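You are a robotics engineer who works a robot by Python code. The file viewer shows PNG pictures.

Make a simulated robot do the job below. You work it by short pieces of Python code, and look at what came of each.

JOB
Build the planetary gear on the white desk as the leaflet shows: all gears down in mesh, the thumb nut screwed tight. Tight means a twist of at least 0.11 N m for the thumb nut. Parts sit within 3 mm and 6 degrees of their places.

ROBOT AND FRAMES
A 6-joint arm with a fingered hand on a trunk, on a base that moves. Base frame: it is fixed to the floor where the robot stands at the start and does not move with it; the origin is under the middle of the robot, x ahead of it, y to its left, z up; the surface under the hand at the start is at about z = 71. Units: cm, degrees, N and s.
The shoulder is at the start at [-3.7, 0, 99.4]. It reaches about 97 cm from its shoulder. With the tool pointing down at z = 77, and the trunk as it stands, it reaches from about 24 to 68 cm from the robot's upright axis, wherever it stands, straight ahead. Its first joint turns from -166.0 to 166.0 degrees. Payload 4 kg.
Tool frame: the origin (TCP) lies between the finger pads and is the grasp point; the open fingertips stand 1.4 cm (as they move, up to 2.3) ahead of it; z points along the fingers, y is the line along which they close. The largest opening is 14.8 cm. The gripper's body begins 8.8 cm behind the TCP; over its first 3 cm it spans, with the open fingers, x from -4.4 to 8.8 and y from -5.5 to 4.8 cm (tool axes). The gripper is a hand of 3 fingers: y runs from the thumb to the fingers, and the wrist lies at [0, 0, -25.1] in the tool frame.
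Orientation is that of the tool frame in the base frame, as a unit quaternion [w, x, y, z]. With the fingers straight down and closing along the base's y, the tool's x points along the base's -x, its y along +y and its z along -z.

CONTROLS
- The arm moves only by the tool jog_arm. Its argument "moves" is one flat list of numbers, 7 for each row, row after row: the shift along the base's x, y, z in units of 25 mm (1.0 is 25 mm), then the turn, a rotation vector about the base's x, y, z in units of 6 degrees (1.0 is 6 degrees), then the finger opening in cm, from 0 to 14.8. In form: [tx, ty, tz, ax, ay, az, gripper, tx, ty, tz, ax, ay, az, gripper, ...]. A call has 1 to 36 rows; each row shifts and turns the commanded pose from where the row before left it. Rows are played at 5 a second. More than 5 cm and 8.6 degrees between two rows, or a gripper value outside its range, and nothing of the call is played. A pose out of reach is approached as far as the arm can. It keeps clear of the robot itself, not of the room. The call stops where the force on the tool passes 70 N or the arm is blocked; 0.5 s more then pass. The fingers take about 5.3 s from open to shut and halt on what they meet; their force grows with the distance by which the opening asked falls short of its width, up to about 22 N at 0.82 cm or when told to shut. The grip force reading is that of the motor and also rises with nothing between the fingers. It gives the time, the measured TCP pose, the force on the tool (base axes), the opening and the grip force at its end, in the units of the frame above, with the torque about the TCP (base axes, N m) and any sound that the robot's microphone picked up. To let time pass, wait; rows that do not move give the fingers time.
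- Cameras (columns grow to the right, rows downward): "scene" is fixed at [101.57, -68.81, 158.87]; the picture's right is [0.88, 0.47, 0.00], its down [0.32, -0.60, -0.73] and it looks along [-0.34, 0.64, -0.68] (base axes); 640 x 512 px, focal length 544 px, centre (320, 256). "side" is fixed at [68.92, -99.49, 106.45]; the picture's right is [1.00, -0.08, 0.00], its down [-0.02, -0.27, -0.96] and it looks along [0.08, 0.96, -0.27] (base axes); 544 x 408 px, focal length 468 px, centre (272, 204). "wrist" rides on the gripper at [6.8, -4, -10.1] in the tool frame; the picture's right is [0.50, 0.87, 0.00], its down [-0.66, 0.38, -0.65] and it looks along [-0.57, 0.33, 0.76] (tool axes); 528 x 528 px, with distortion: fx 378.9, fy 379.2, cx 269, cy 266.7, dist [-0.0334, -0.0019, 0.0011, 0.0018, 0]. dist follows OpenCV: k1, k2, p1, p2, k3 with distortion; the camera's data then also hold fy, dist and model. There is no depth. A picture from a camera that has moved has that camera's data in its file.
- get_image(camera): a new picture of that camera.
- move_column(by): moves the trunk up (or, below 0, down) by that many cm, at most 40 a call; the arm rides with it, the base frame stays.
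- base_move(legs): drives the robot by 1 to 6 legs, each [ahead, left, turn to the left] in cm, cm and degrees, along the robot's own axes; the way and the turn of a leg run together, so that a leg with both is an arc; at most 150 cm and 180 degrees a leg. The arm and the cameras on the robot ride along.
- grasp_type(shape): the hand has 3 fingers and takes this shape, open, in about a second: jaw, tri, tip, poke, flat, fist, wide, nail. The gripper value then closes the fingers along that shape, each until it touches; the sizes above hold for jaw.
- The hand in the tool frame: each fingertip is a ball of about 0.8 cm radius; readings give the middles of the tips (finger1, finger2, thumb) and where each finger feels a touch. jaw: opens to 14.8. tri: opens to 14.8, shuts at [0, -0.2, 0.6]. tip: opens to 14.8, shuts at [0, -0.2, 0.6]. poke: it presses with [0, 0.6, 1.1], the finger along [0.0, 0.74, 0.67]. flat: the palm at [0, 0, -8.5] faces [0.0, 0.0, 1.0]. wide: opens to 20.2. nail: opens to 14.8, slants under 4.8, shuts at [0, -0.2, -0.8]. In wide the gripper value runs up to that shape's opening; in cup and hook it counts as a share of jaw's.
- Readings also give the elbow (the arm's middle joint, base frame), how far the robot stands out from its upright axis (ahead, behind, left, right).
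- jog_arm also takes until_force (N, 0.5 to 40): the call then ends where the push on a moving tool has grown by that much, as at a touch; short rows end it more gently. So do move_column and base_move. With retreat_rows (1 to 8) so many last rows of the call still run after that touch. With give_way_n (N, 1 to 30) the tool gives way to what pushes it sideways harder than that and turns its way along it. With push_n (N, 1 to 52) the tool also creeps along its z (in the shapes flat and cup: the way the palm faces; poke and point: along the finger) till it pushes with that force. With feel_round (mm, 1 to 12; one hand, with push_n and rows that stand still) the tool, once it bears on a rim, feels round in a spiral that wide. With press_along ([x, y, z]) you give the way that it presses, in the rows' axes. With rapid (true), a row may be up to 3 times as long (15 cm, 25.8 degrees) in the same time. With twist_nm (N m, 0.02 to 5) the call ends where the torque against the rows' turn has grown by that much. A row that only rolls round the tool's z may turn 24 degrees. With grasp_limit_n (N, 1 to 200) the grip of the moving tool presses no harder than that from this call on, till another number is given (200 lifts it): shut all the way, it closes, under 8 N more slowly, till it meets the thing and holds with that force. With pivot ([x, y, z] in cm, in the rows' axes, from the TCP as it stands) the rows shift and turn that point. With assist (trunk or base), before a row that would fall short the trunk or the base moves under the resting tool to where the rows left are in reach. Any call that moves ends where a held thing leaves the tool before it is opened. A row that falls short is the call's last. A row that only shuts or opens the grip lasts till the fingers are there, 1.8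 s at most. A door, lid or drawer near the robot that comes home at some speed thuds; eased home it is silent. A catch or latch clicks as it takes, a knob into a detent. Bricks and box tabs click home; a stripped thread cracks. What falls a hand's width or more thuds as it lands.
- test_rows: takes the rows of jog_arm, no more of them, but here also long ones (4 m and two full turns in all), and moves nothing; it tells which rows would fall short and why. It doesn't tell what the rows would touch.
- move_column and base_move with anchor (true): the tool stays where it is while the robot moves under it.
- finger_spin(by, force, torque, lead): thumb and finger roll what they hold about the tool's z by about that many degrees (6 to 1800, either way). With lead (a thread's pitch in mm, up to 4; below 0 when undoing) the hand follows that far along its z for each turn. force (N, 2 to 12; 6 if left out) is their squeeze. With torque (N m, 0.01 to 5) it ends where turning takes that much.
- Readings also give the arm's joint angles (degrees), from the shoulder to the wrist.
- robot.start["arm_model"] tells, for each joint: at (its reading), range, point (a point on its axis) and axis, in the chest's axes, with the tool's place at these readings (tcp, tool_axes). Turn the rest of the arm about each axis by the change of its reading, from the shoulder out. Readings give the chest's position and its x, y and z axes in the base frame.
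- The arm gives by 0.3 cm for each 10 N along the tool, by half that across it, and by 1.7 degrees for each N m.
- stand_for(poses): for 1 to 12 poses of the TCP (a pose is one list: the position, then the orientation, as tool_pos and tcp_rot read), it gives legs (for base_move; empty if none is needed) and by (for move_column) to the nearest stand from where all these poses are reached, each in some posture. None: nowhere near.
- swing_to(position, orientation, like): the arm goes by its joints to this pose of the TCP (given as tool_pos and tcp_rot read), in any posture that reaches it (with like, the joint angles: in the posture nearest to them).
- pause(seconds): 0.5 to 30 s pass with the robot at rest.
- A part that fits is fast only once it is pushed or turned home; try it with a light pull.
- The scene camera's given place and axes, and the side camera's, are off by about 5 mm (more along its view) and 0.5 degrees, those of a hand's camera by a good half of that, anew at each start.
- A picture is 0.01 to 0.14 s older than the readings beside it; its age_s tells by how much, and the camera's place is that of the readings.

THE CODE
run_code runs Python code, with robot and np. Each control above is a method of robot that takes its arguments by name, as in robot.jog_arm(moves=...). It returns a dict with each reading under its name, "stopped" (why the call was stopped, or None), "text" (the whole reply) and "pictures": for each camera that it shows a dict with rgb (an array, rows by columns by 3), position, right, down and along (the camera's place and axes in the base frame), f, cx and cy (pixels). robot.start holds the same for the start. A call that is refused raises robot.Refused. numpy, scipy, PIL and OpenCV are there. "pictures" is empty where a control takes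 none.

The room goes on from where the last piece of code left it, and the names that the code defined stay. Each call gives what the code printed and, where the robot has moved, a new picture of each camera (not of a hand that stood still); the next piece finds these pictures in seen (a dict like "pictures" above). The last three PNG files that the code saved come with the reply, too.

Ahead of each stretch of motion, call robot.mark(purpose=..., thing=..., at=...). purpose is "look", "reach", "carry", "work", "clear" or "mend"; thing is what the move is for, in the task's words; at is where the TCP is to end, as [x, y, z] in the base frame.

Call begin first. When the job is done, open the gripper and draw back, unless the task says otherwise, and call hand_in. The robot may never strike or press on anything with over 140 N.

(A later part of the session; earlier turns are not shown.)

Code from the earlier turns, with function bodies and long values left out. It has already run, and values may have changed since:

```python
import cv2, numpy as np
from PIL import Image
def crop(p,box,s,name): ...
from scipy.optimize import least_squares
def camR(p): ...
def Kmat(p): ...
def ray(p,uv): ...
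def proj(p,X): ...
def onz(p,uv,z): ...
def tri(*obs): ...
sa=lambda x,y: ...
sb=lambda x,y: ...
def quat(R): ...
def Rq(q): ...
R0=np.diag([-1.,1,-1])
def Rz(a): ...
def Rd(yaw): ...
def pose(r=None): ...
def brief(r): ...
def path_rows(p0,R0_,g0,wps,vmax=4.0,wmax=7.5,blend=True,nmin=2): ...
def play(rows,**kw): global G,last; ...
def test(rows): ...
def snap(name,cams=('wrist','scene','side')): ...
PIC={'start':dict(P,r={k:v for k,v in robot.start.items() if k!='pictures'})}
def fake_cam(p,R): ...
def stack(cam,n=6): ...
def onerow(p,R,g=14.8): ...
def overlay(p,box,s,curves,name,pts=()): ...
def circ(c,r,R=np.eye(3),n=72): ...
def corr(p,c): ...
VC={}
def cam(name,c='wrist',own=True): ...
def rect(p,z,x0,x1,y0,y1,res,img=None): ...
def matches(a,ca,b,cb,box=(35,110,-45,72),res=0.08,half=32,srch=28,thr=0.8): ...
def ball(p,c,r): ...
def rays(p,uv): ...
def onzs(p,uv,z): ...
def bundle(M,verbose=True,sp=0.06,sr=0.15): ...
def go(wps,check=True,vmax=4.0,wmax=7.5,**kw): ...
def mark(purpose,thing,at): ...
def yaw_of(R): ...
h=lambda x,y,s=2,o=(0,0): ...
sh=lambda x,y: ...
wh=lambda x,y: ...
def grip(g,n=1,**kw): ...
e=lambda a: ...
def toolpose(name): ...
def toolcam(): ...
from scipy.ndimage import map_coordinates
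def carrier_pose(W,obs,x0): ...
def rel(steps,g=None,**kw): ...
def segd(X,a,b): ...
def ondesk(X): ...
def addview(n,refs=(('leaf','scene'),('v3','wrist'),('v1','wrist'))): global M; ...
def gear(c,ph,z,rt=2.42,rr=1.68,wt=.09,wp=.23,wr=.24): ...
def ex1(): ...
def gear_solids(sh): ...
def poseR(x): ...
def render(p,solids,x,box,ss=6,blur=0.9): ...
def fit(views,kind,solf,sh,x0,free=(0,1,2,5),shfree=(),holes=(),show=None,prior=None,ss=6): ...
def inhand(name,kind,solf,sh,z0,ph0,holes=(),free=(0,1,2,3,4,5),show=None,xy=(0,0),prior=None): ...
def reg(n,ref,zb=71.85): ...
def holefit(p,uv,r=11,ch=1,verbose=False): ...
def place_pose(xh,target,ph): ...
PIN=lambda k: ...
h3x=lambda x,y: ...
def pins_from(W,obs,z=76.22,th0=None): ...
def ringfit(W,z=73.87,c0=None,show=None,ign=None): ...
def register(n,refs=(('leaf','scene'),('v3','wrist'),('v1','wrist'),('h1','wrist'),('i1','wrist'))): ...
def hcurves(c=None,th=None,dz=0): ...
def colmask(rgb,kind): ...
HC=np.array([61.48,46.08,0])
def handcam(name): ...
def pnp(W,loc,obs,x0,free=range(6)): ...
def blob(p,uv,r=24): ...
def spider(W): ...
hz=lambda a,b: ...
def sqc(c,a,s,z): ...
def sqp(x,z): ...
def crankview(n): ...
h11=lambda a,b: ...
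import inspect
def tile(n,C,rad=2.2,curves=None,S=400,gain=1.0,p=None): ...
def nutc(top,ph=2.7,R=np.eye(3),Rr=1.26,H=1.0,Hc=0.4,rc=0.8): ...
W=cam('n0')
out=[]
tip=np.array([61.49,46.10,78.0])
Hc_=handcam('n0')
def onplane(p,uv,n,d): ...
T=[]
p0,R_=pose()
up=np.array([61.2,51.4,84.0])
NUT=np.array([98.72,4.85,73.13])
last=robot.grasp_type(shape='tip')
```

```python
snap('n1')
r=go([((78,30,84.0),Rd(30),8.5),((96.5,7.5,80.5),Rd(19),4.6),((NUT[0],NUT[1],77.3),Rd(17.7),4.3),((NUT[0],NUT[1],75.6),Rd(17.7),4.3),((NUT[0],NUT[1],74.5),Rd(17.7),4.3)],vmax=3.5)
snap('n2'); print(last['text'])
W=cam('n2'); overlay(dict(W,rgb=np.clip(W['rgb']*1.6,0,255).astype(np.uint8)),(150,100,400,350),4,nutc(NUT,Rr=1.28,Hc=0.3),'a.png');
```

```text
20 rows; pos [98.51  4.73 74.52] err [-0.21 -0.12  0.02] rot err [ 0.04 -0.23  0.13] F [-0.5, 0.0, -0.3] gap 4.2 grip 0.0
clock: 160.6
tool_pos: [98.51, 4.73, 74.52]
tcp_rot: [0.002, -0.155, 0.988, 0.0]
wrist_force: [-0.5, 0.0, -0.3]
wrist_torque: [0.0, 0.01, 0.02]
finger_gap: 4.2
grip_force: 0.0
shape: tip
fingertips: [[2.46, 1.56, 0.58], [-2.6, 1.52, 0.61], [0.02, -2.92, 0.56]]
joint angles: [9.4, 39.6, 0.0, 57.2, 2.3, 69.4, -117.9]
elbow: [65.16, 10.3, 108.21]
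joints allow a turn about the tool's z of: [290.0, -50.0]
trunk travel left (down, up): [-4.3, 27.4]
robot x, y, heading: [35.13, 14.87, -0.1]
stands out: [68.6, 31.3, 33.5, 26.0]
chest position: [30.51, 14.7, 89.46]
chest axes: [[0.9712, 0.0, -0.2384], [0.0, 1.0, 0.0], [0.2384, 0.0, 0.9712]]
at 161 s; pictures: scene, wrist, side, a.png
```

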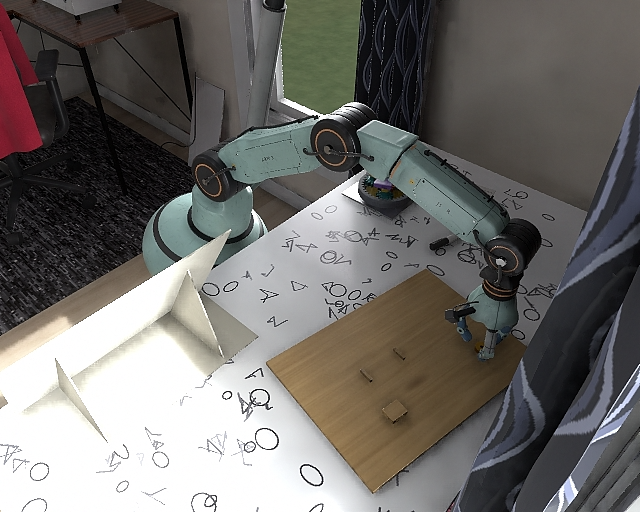

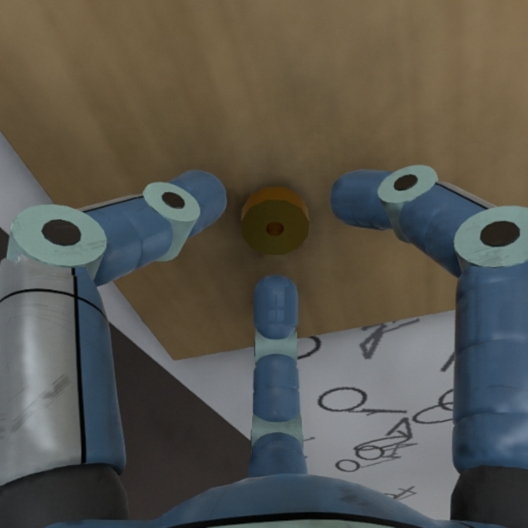

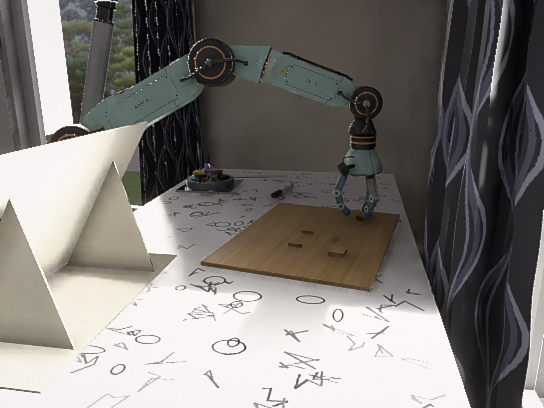

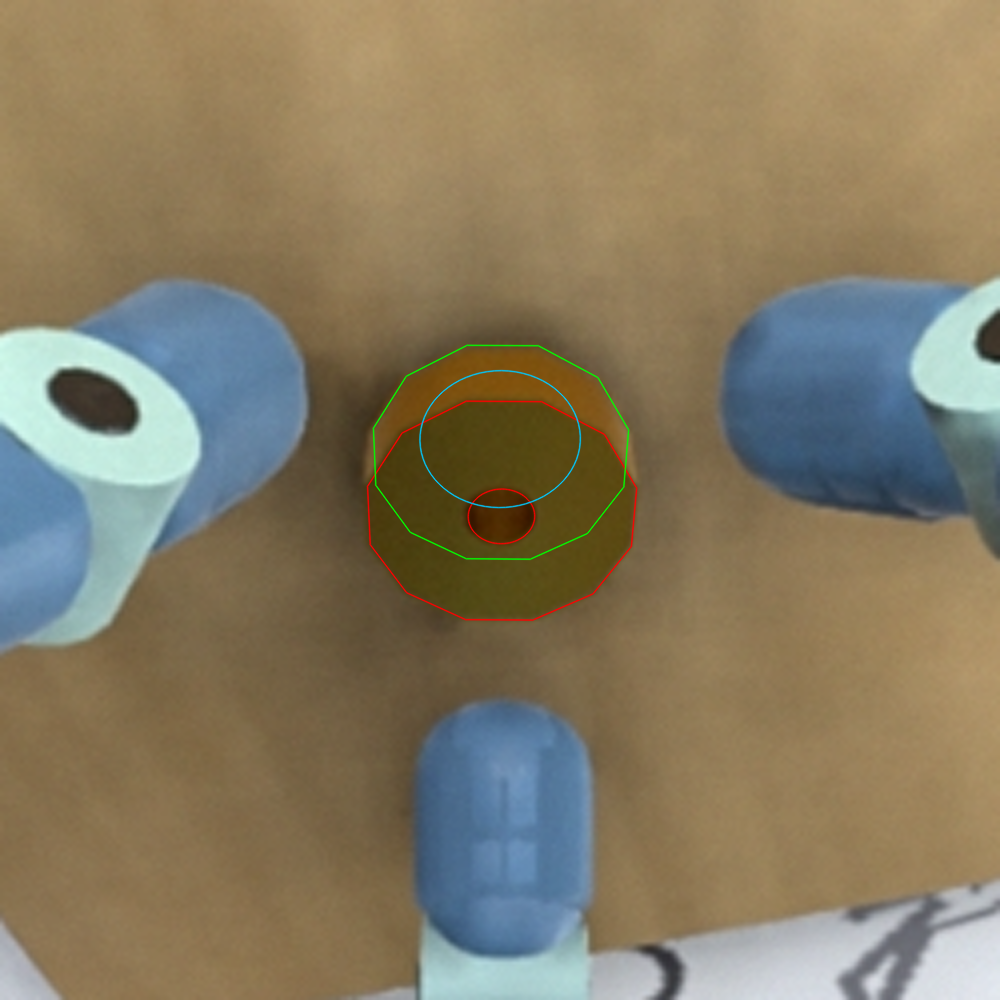

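```python
r=rel([(0.19,0.06,-0.7,0,2),(0,0,-0.4,0,2)],g=3.3,until_force=2.5)
print(r['fingertips'],r.get('touch'))
snap('n3',cams=('wrist',))
p0,R_=pose()
if np.linalg.norm((p0-NUT)[:2])<0.25 and p0[2]<73.58 and not r['stopped']:
    r=grip(0,3,grasp_limit_n=10); print(r['text'])
snap('n4')
W=cam('n4'); overlay(dict(W,rgb=np.clip(W['rgb']*1.6,0,255).astype(np.uint8)),(150,100,400,350),4,nutc(NUT,Rr=1.28,Hc=0.3),'a.png');
```

```text
pos [98.89  4.86 73.49] yaw 17.8 F [-0.4, 0.5, 0.2] gap 3.31 grip 0.0 t 161.7
[[2.19, 1.16, 0.58], [-2.13, 1.17, 0.64], [0.01, -2.34, 0.55]] None
clock: 163.4
tool_pos: [98.87, 4.94, 73.34]
tcp_rot: [0.002, -0.155, 0.988, -0.001]
wrist_force: [0.4, -0.6, 0.2]
mean force: [0.26, 0.0, 0.88]
wrist_torque: [0.05, -0.04, -0.02]
finger_gap: 2.2
grip_force: 8.3
shape: tip
fingertips: [[1.71, 1.02, 0.43], [-1.42, 0.89, 0.49], [0.03, -1.73, 0.59]]
touch: [[1.23, 0.73, 0.53], [-0.99, 0.47, 0.63], [-0.07, -1.19, 0.5]]
joint angles: [9.2, 40.6, 0.0, 57.1, 2.3, 68.5, -117.7]
elbow: [65.51, 10.42, 107.74]
joints allow a turn about the tool's z of: [290.0, -50.0]
trunk travel left (down, up): [-4.3, 27.4]
robot x, y, heading: [35.13, 14.87, -0.1]
stands out: [68.7, 31.3, 33.5, 26.0]
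chest position: [30.51, 14.7, 89.46]
chest axes: [[0.9712, 0.0, -0.2384], [0.0, 1.0, 0.0], [0.2384, 0.0, 0.9712]]
at 163 s; pictures: scene, wrist, side, a.png
```

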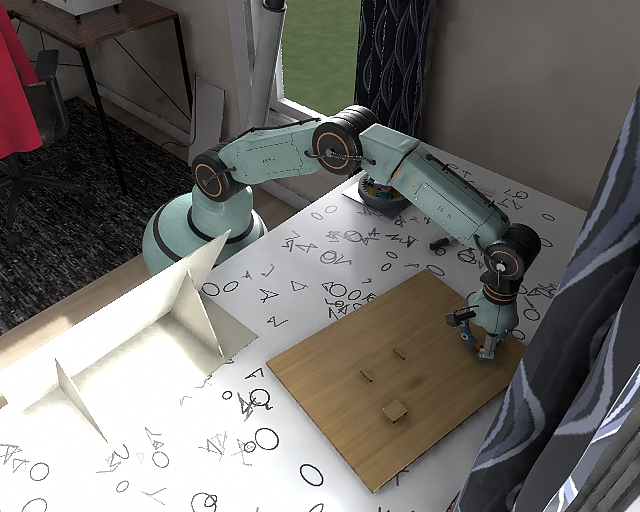

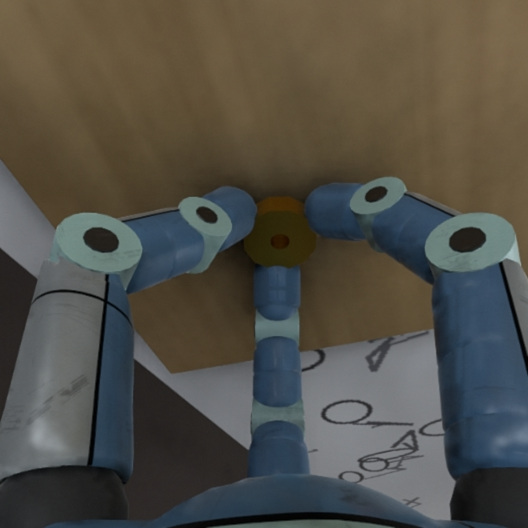

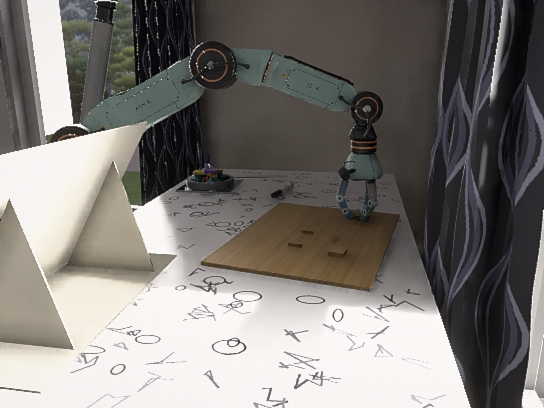

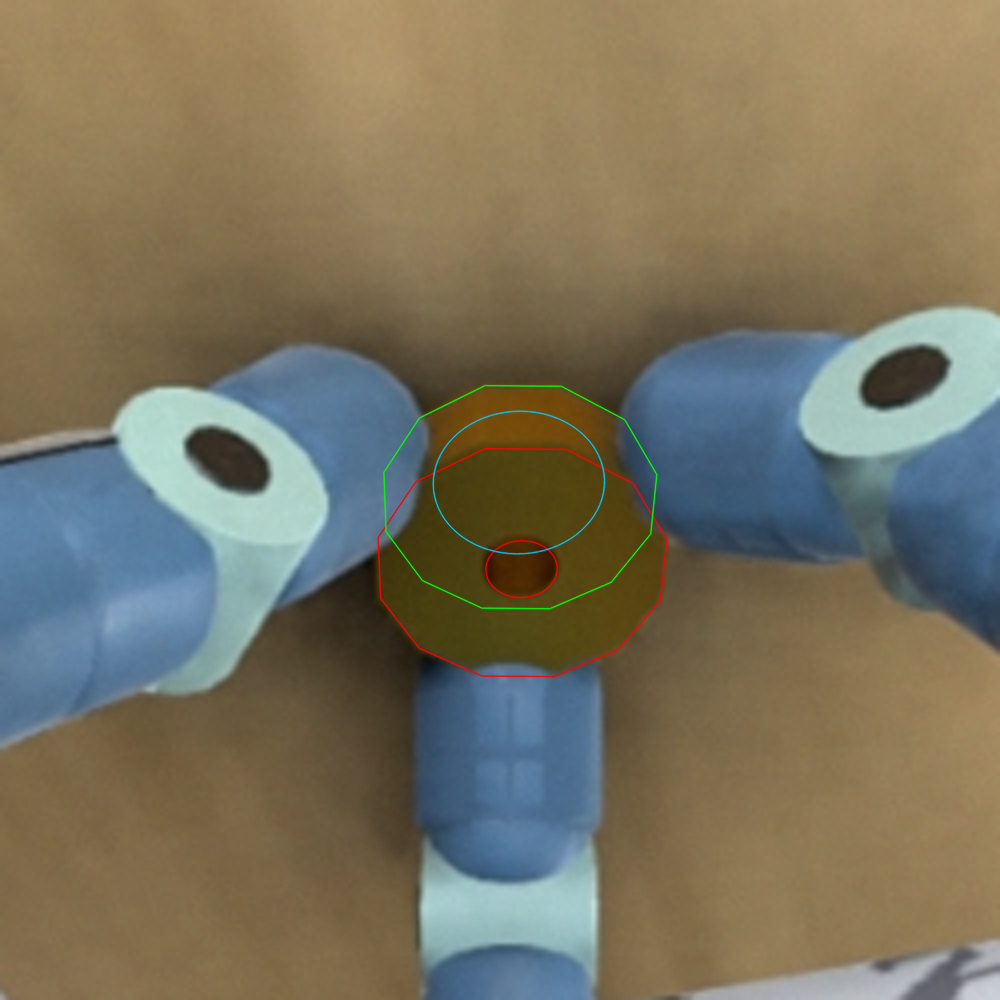

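```python
mark('carry','thumb nut',[HC[0],HC[1],80.0])
r=rel([(0,0,1.6,0,2)])
snap('n5',cams=('wrist',)); print(r['fingertips'],r.get('touch'))
p4,R4=toolpose('n4'); Rh4=R4@R0.T
nh=Rh4.T@(NUT-p4); print(nh)
Hn=handcam('n5'); Hn['rgb']=np.clip(stack('wrist',8)['rgbf']*2.0,0,255).astype(np.uint8)
overlay(Hn,(220,175,340,295),8,nutc(nh,ph=2.7-17.8,Rr=1.28,Hc=0.3)[:3],'a.png'); crop(Hn,(220,175,340,295),8,'b.png')
```

```text
pos [99.02  4.76 74.99] yaw 17.8 F [-0.6, 0.0, -0.1] gap 2.11 grip 10.1 t 164.3
[[1.71, 1.02, 0.43], [-1.42, 0.89, 0.49], [0.03, -1.73, 0.59]] [[1.25, 0.68, 0.5], [-1.06, 0.53, 0.52], [-0.14, -1.22, 0.59]]
[-0.11  0.07 -0.2 ]
at 164 s; pictures: scene, wrist, side, a.png, b.png
```

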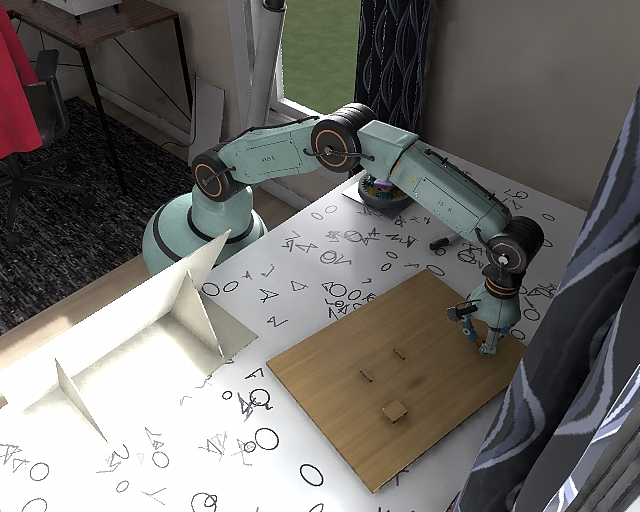

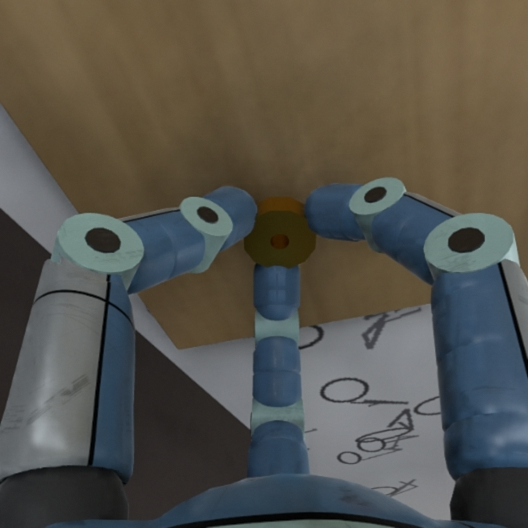

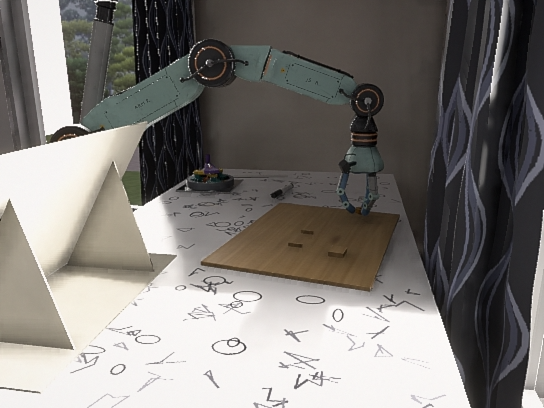

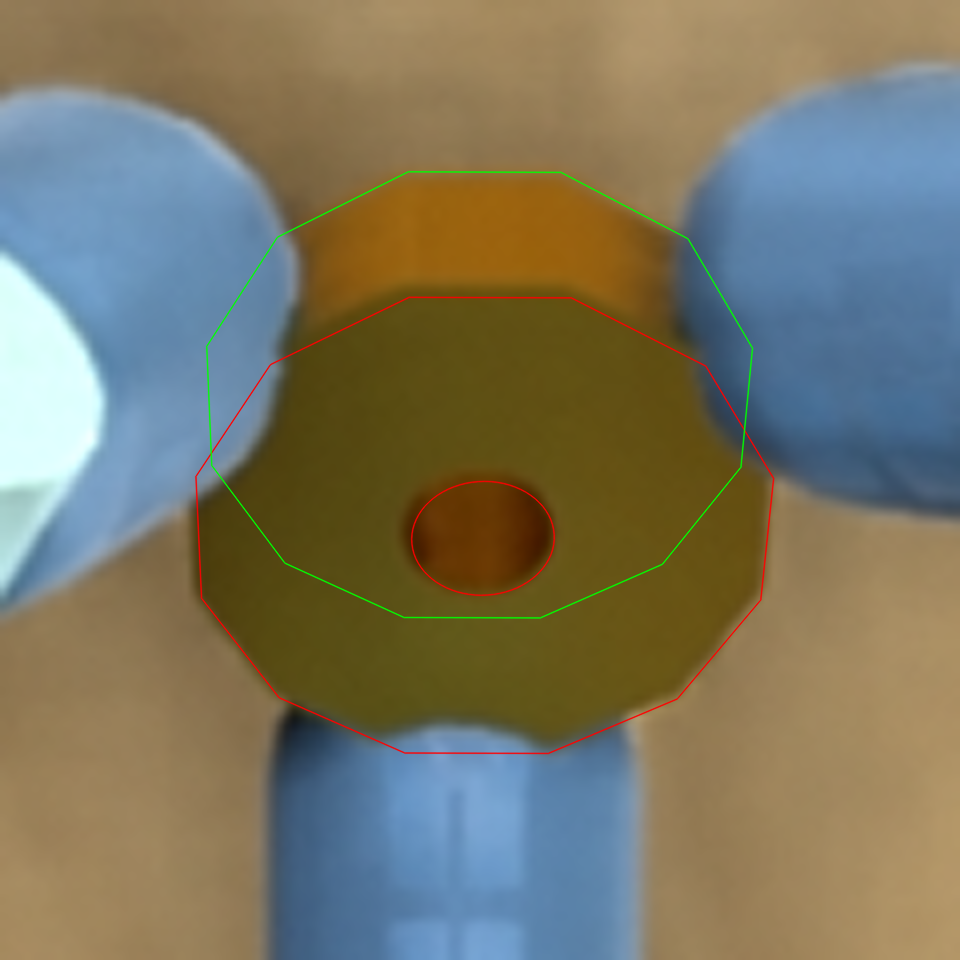

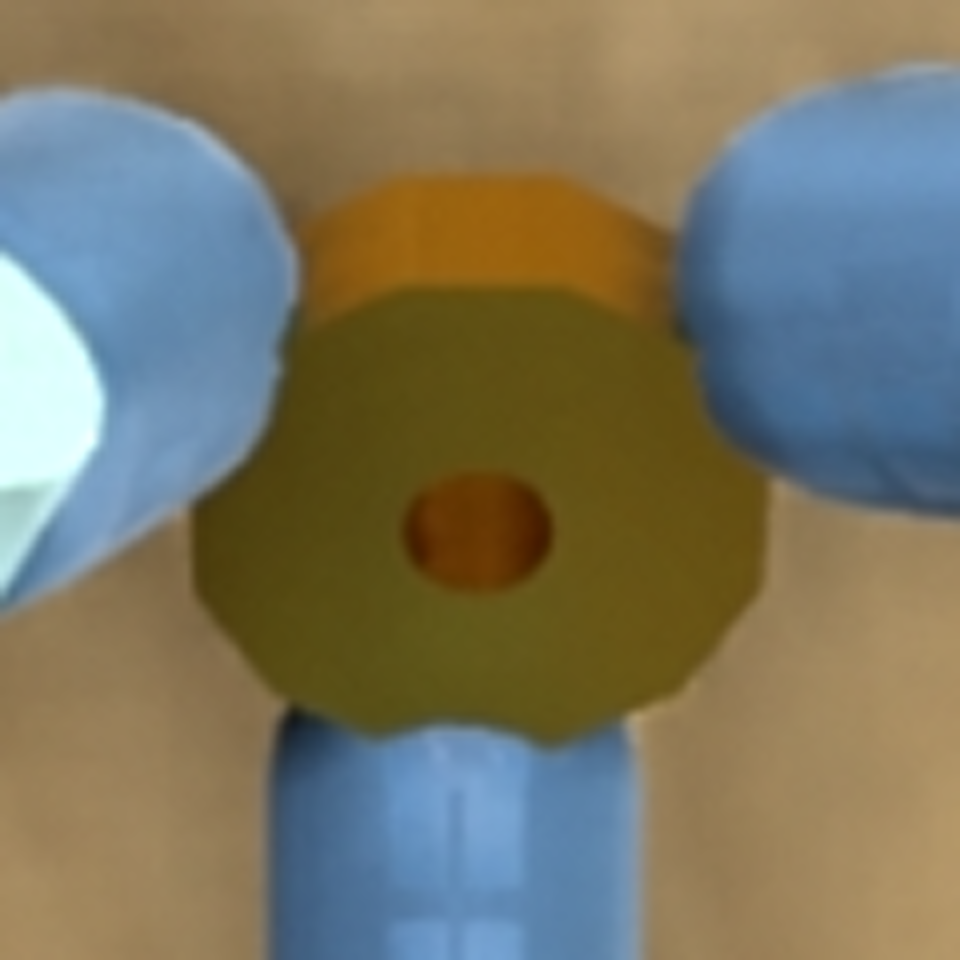

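```python
nh=onz(Hn,h(478,533,8,(220,175)),-0.2); print(nh)
p0,R_=pose()
tg=np.array([HC[0],HC[1],0])-Rz(128)@np.array([nh[0],nh[1],0])
r=go([(p0+[-1.0,1.2,3.5],Rd(20),0),((80,25,83.5),Rd(68),0),((tg[0]+2.0,tg[1]-2.2,84.0),Rd(122),0),((tg[0],tg[1],83.0),Rd(128),0),((tg[0],tg[1],82.1),Rd(128),0)],vmax=3.5)
snap('n6'); print(last['text'])
W=cam('n6'); W['rgb']=np.clip(stack('wrist',8)['rgbf']*1.5,0,255).astype(np.uint8)
p6,R6=toolpose('n6'); Rh=R6@R0.T
overlay(W,(200,130,360,290),6,nutc(p6+Rh@nh,ph=-15.1,R=Rh,Rr=1.28,Hc=0.3)[:3]+[(circ([HC[0],HC[1],78.55],0.2),(255,0,255)),(circ([HC[0],HC[1],77.25],0.41),(255,0,255))],'a.png');
```

```text
[-0.13  0.04 -0.2 ]
19 rows; pos [61.25 46.26 82.23] err [-0.18  0.05  0.13] rot err [ 0.1  -0.05  0.41] F [0.5, -0.2, -0.9] gap 2.06 grip 10.1
clock: 168.5
tool_pos: [61.25, 46.26, 82.23]
tcp_rot: [-0.001, 0.9, -0.435, 0.0]
wrist_force: [0.5, -0.2, -0.9]
wrist_torque: [-0.01, -0.04, -0.06]
finger_gap: 2.06
grip_force: 10.1
shape: tip
fingertips: [[1.7, 0.86, 0.51], [-1.47, 0.96, 0.51], [0.03, -1.73, 0.59]]
touch: [[1.27, 0.75, 0.53], [-1.15, 0.57, 0.62], [-0.11, -1.28, 0.58]]
joint angles: [-54.2, 3.8, 0.0, 113.4, -13.7, 55.3, -157.1]
elbow: [45.97, 19.89, 123.77]
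joints allow a turn about the tool's z of: [330.0, -10.0]
trunk travel left (down, up): [-4.3, 27.4]
robot x, y, heading: [35.13, 14.87, -0.1]
stands out: [36.2, 31.3, 37.2, 26.0]
chest position: [30.51, 14.71, 89.46]
chest axes: [[0.9712, 0.0, -0.2384], [0.0, 1.0, -0.0001], [0.2384, 0.0, 0.9712]]
at 169 s; pictures: scene, wrist, side, a.png
```

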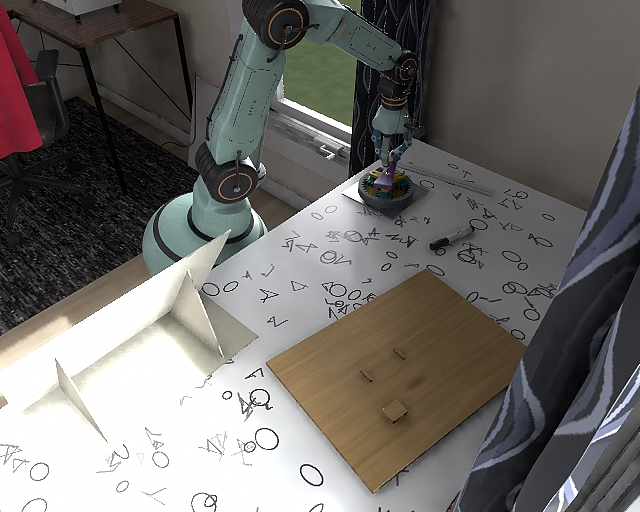

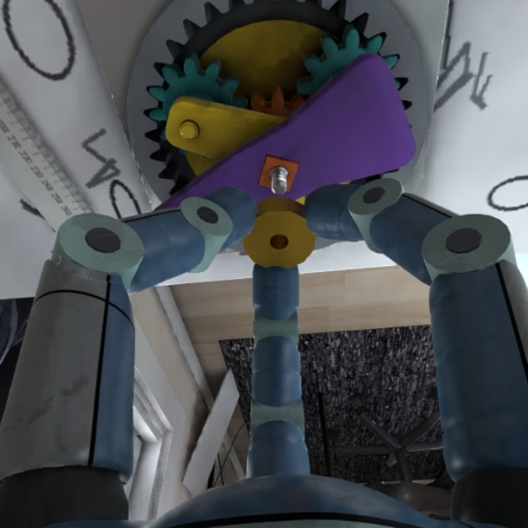

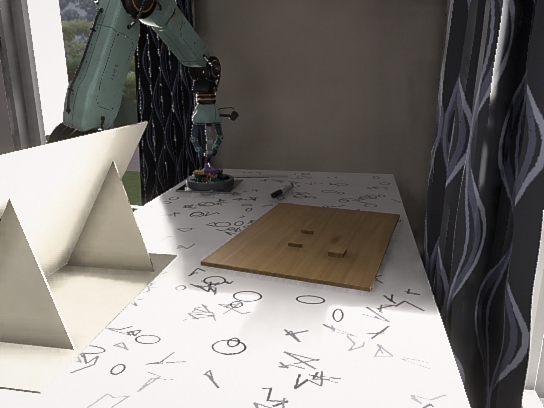

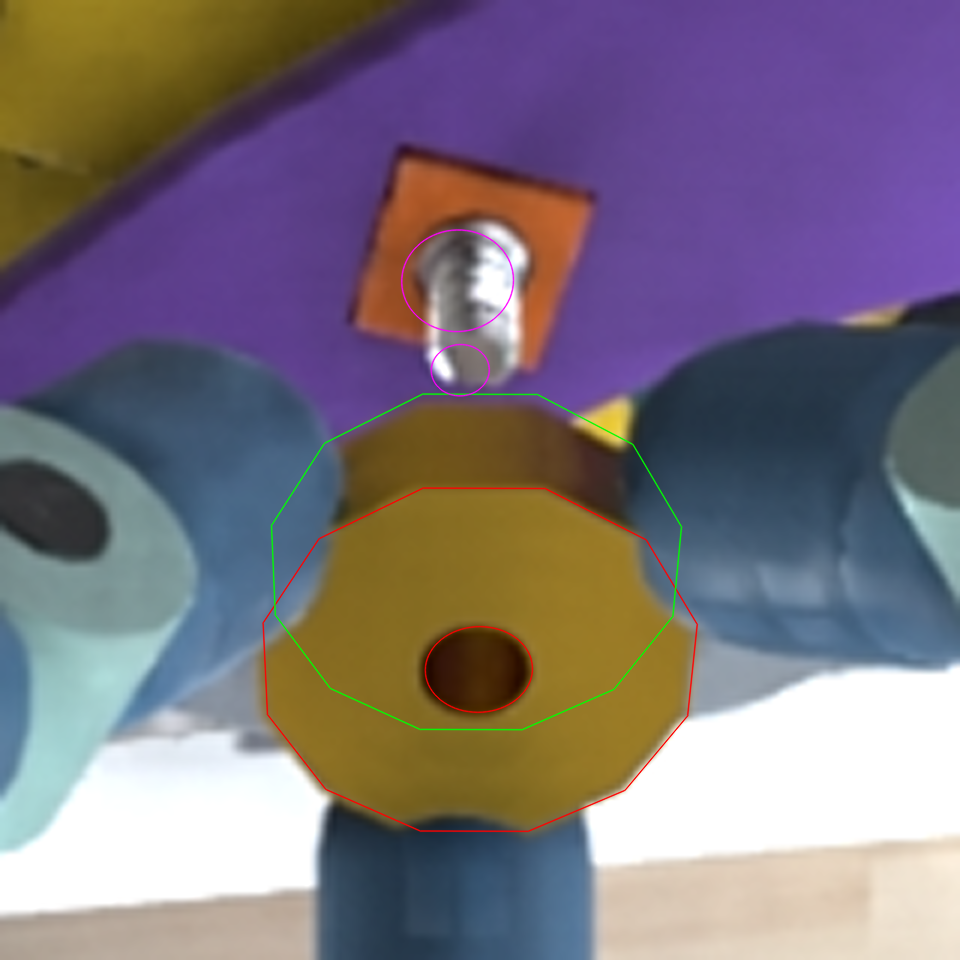

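```python
W6=cam('n6'); W6['rgb']=stack('wrist',10)['rgb']; PIC['n6']['wrist']['rgb']=W6['rgb']
def prof(p,x0,x1,y0,y1):
    g=p['rgb'][y0:y1,x0:x1].astype(float).mean(1); d=np.linalg.norm(np.diff(g,axis=0),axis=1); return d
for n in ['n2','n3','n4','n5','n6']:
    p=PIC[n]['wrist']; d=prof(p,273,286,183,218); print(n,d.round(0).astype(int))
for n in ['n2','n3','n4']:
    p=cam(n); a=e(17.7+210)*1.28*np.cos(np.radians(15)); print(n,proj(p,[NUT+a,NUT+a-[0,0,1]]))
Hn=handcam('n6'); a=e(210)*1.28*np.cos(np.radians(15)); print(proj(Hn,[nh+a,nh+a-[0,0,1]]))
print(ringfit(W6,73.75))
```

```text
n2 [ 5  2  6 10  8  4  2  1  1  1  1  1  1  2  2  8 13  6  2  1  1  0  0  0  1  1  0  1  1  0  0  1  0  0]
n3 [ 4  3  2  3  3  4  2  3  2  6 11  8  4  1  0  1  1  0  0  1  0  0  1  3  9 10  4  1  0  0  1  1  1  1]
n4 [ 2  3  2  2  5  3  2  4  2  3  1  4  9 11  6  2  1  1  0  0  1  1  1  1  1  3  6 11  5  2  1  1  0  0]
n5 [ 3  1  2  2  0  1  1  1  1  1  1  3  9 12  7  3  1  1  0  0  0  0  0  0  1  3  9 14  5  2  0  0  0  0]
n6 [ 0  3 11 16  6 11  7  4 11 25 28  6 11 20 20  9  2  0  0  1  0  1  1  0  0  1  4 16 11  2  1  1  1  0]
n2 [[275.5  199.85]
 [275.19 185.88]]
n3 [[279.22 210.56]
 [278.75 194.97]]
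n4 [[280.92 211.75]
 [280.3  195.99]]
[[280.12 210.88]
 [279.45 195.21]]
(np.float64(3.463413305735503), array([61.42, 46.09]), 6, np.float64(0.08671507066772981))
at 169 s; pictures: none, as the robot has not moved
```

```python
def outer(W,z=73.75,r0=7.85,show=None):
    f=cv2.GaussianBlur(W['rgb'].astype(np.float32),(0,0),0.7); g=f.mean(2); sat=(f.max(2)-f.min(2))/(f.max(2)+25)
    ig=cv2.dilate((sat>0.22).astype(np.uint8),np.ones((7,7)))>0
    P=[];c=np.array([HC[0],HC[1],z])
    for a in np.arange(0,360,1.5):
        rs=np.arange(r0-.5,r0+.5,0.01); Q=c+rs[:,None]*e(a); uv=proj(W,Q)
        if uv.min()<2 or uv.max()>525 or ig[uv[:,1].astype(int),uv[:,0].astype(int)].any(): continue
        if (W['position']-Q[50])@e(a)>0.3: continue
        v=np.array([map_coordinates(f[...,k],[uv[:,1],uv[:,0]],order=3,prefilter=False) for k in range(3)]).T
        d=np.linalg.norm(np.gradient(v,axis=0),axis=1); k=np.argmax(d)
        if 3<k<96 and d[k]>0.5: P.append(Q[k,:2])
    P=np.array(P)
    s=least_squares(lambda x:np.linalg.norm(P-x[:2],axis=1)-x[2],[c[0],c[1],np.median(np.linalg.norm(P-c[:2],axis=1))],loss='cauchy',f_scale=0.015)
    if show: overlay(dict(W,rgb=np.clip(W['rgb']*1.5,0,255).astype(np.uint8)),(80,0,480,300),3,[circ([*s.x[:2],z],s.x[2])],show)
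    return s.x,len(P),(np.abs(s.fun)<0.03).sum()
for n in ['n6','n1','n0','r5','r6','r7','r8','t5','t6','t7','s4','s5','k1','j1','i1','h1','h2']:
    try: x,a,b=outer(cam(n),show='a.png' if n=='n6' else None); print(n,np.round(x,3).tolist(),a,b,round(cam(n)['position'][2],2), n in VC)
    except Exception as ex: print(n,ex)
print(onz(W6,h(473,366,6,(200,130)),78.52),onz(W6,h(471,260,6,(200,130)),77.22))
crop(dict(rgb=np.clip(W6['rgb']*1.3,0,255).astype(np.uint8)),(254,150,304,200),20,'b.png')
```

```text
n6 [61.406, 45.855, 7.656] 79 29 92.44 False
n1 [61.407, 45.929, 7.535] 85 38 94.25 False
n0 [61.43, 45.999, 7.545] 67 39 89.66 False
r5 [61.513, 45.751, 7.713] 69 37 91.94 False
r6 [61.568, 46.104, 7.465] 75 25 90.98 False
r7 [61.518, 45.812, 7.77] 60 37 90.38 False
r8 [61.365, 46.082, 7.507] 75 42 90.4 False
t5 operands could not be broadcast together with shapes (0,) (2,) 
t6 [61.436, 46.09, 7.463] 120 76 89.25 True
t7 [61.449, 46.122, 7.465] 130 75 86.56 True
s4 [61.439, 46.026, 7.64] 87 46 93.11 False
s5 [61.475, 45.989, 7.479] 112 61 88.64 False
k1 [61.353, 46.03, 7.51] 106 42 89.73 True
j1 [61.366, 46.031, 7.544] 110 68 90.22 False
i1 [61.37, 46.031, 7.489] 79 47 89.58 True
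h1 [61.48, 46.08, 7.46] 3 3 93.69 True
h2 [61.435, 46.065, 7.471] 44 33 91.46 True
[61.46 45.99 78.52] [61.59 45.93 77.22]
at 169 s; pictures: a.png, b.png
```

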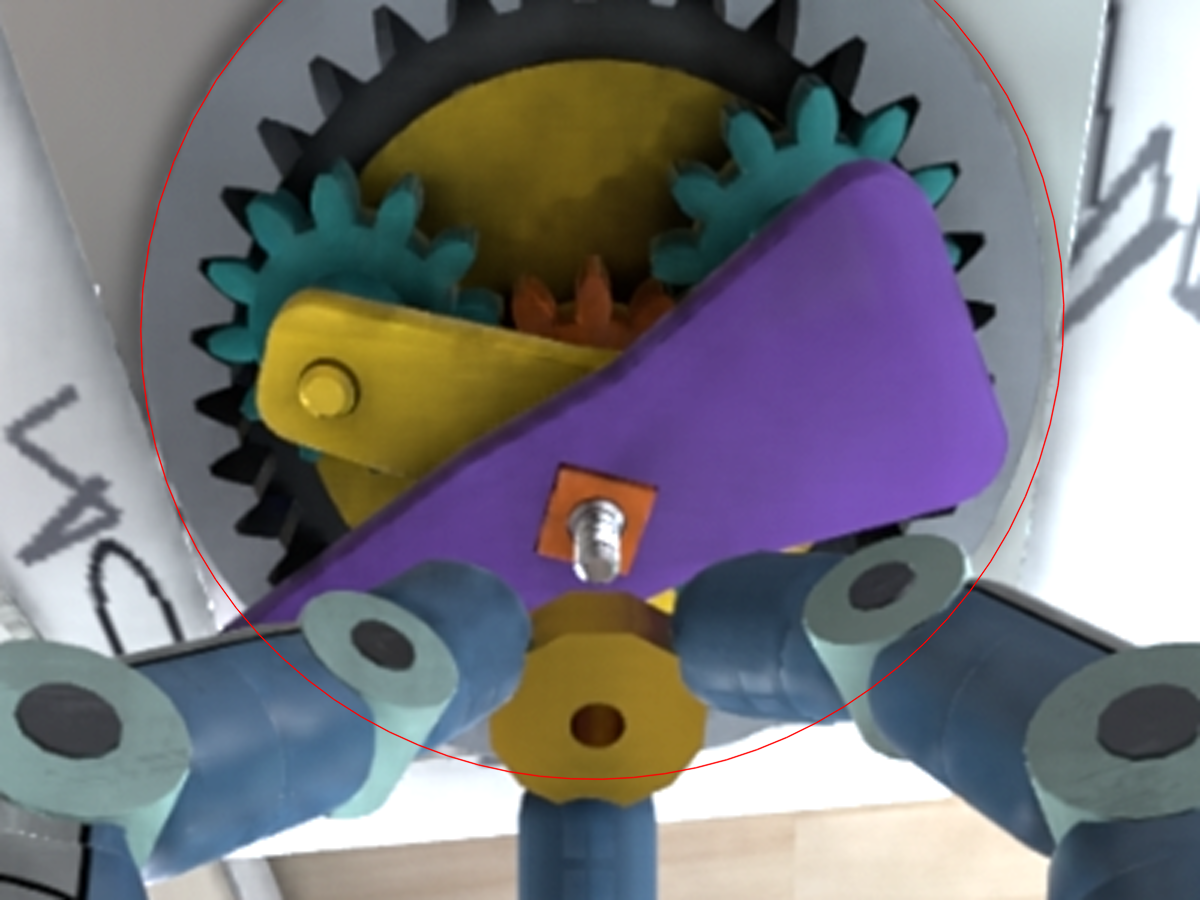

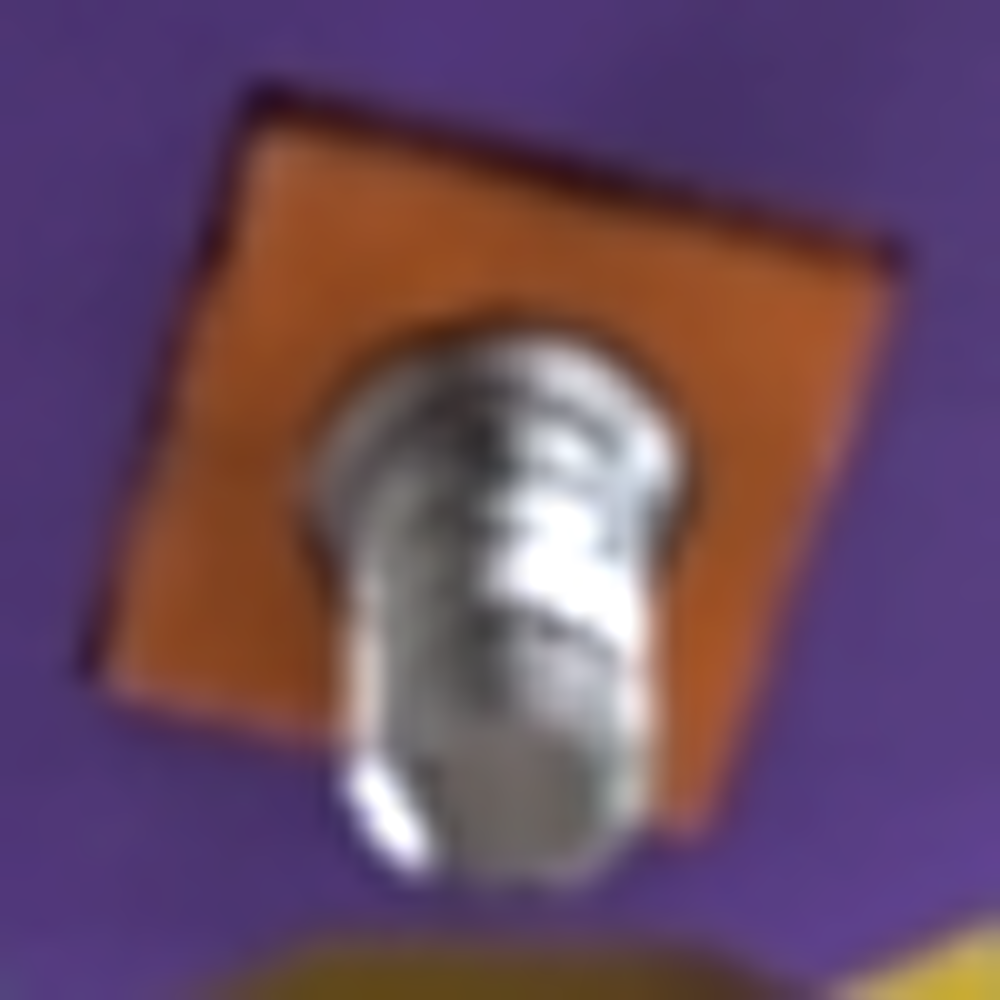

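```python
src=inspect.getsource(outer).replace("np.arange(r0-.5,r0+.5,0.01)","np.linspace(r0-.22,r0+.22,100)").replace("d[k]>0.5","d[k]>0.12").replace("r0=7.85","r0=7.5")
exec(src)
for n in ['n6','n1','n0','r5','r6','r7','r8','t6','t7','t8','s4','s5','k1','k4','j1','j3','i1','i2','h3']:
    try:
        x,a,b=outer(cam(n),show='a.png' if n=='n6' else None); zc=cam(n)['position'][2]; print(n,np.round(x,3).tolist(),a,b,round(zc,2), n in VC,'dz',round((7.46/x[2]-1)*(zc-73.75),2))
    except Exception as ex: print(n,ex)
tipobs={'h2':(153,170),'h3':(151,181),'i2':(153,182),'i5':(153,187),'k4':(167,218),'t8':(156,212),'r6':(130,155),'r7':(158,161),'n0':(133,167),'s7':(157,197)}
O=[]
for n,(x,y) in tipobs.items():
    _,(x0,y0,s)=tile(n,tip,rad=1.3,S=300); O.append((cam(n),h(x,y,s,(x0,y0))))
O.append((W6,h(503,795,20,(254,150))))
print(tri(*O))
print(onz(W6,h(503,795,20,(254,150)),78.52),onz(W6,h(503,492,20,(254,150)),77.22))
print('nut',p6+Rh@nh)
```

```text
n6 [61.591, 45.91, 7.476] 77 47 92.44 False dz -0.04
n1 [61.361, 45.942, 7.492] 111 79 94.25 False dz -0.09
n0 [61.432, 46.008, 7.54] 79 66 89.66 False dz -0.17
r5 [61.332, 45.923, 7.468] 87 61 91.94 False dz -0.02
r6 [61.462, 45.898, 7.512] 100 82 90.98 False dz -0.12
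r7 [61.314, 46.045, 7.467] 84 68 90.38 False dz -0.02
r8 [61.363, 46.092, 7.494] 94 81 90.4 False dz -0.08
t6 [61.436, 46.089, 7.462] 127 111 89.25 True dz -0.0
t7 [61.46, 46.12, 7.456] 141 106 86.56 True dz 0.01
t8 [61.454, 46.116, 7.472] 143 110 86.54 True dz -0.02
s4 [61.443, 46.022, 7.634] 78 42 93.11 False dz -0.44
s5 [61.458, 45.983, 7.464] 136 81 88.64 False dz -0.01
k1 [61.368, 46.034, 7.5] 89 67 89.73 True dz -0.08
k4 [61.447, 46.049, 7.486] 59 48 85.49 True dz -0.04
j1 [61.37, 46.033, 7.545] 103 83 90.22 False dz -0.19
j3 [61.408, 45.97, 7.448] 96 61 85.64 False dz 0.02
i1 [61.369, 46.031, 7.486] 98 63 89.58 True dz -0.06
i2 [61.422, 46.002, 7.511] 84 68 86.7 True dz -0.09
h3 [61.428, 45.979, 7.489] 82 69 86.07 True dz -0.05
(array([61.47, 46.03, 78.64]), [array([-0.3, -0.8]), array([-0.6, -0.3]), array([-0.4, -0.4]), array([-0.3, -0.9]), array([-0. , -1.1]), array([-1.9, -3.2]), array([2.5, 2.6]), array([-5.9,  1.1]), array([ 1. , -0.5]), array([-0.6,  1.3]), array([-1.2,  2.9])])
[61.51 45.96 78.52] [61.52 45.93 77.22]
nut [61.4  46.05 81.9 ]
at 169 s; pictures: a.png
```

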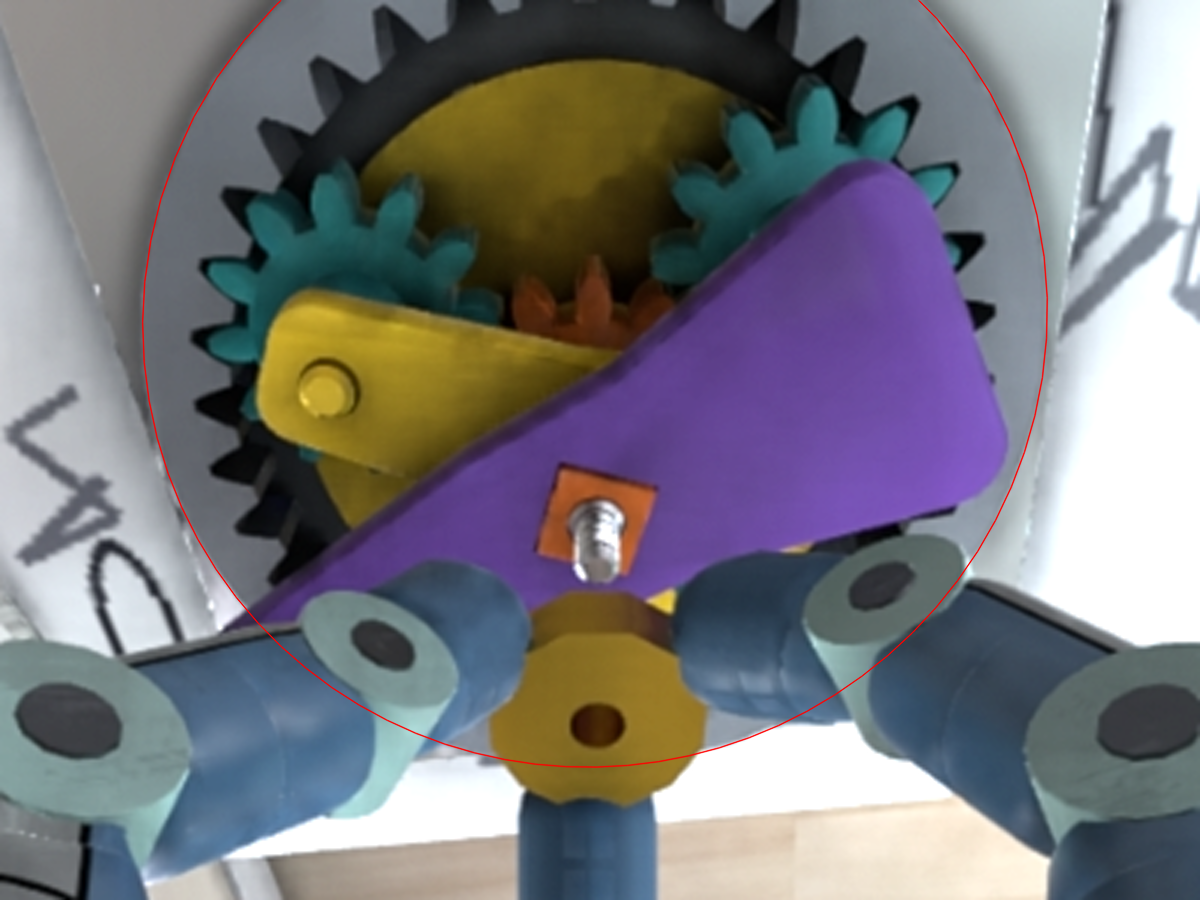

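```python
r=rel([(0.08,-0.11,-1.6,0,2)])
snap('n7',cams=('wrist',)); PIC['n7']['wrist']['rgb']=stack('wrist',10)['rgb']
W7=cam('n7'); p7,R7=toolpose('n7'); Rh=R7@R0.T
print('nut',p7+Rh@nh,'ring',outer(W7,show='a.png'))
crop(dict(rgb=np.clip(W7['rgb']*1.3,0,255).astype(np.uint8)),(254,165,304,215),20,'b.png')
```

```text
pos [61.49 46.17 80.54] yaw 128.3 F [-0.5, -0.3, -0.4] gap 2.06 grip 10.2 t 169.4
nut [61.47 45.93 80.21] ring (array([61.57, 45.95,  7.44]), 90, np.int64(54))
at 169 s; pictures: scene, wrist, side, a.png, b.png
```

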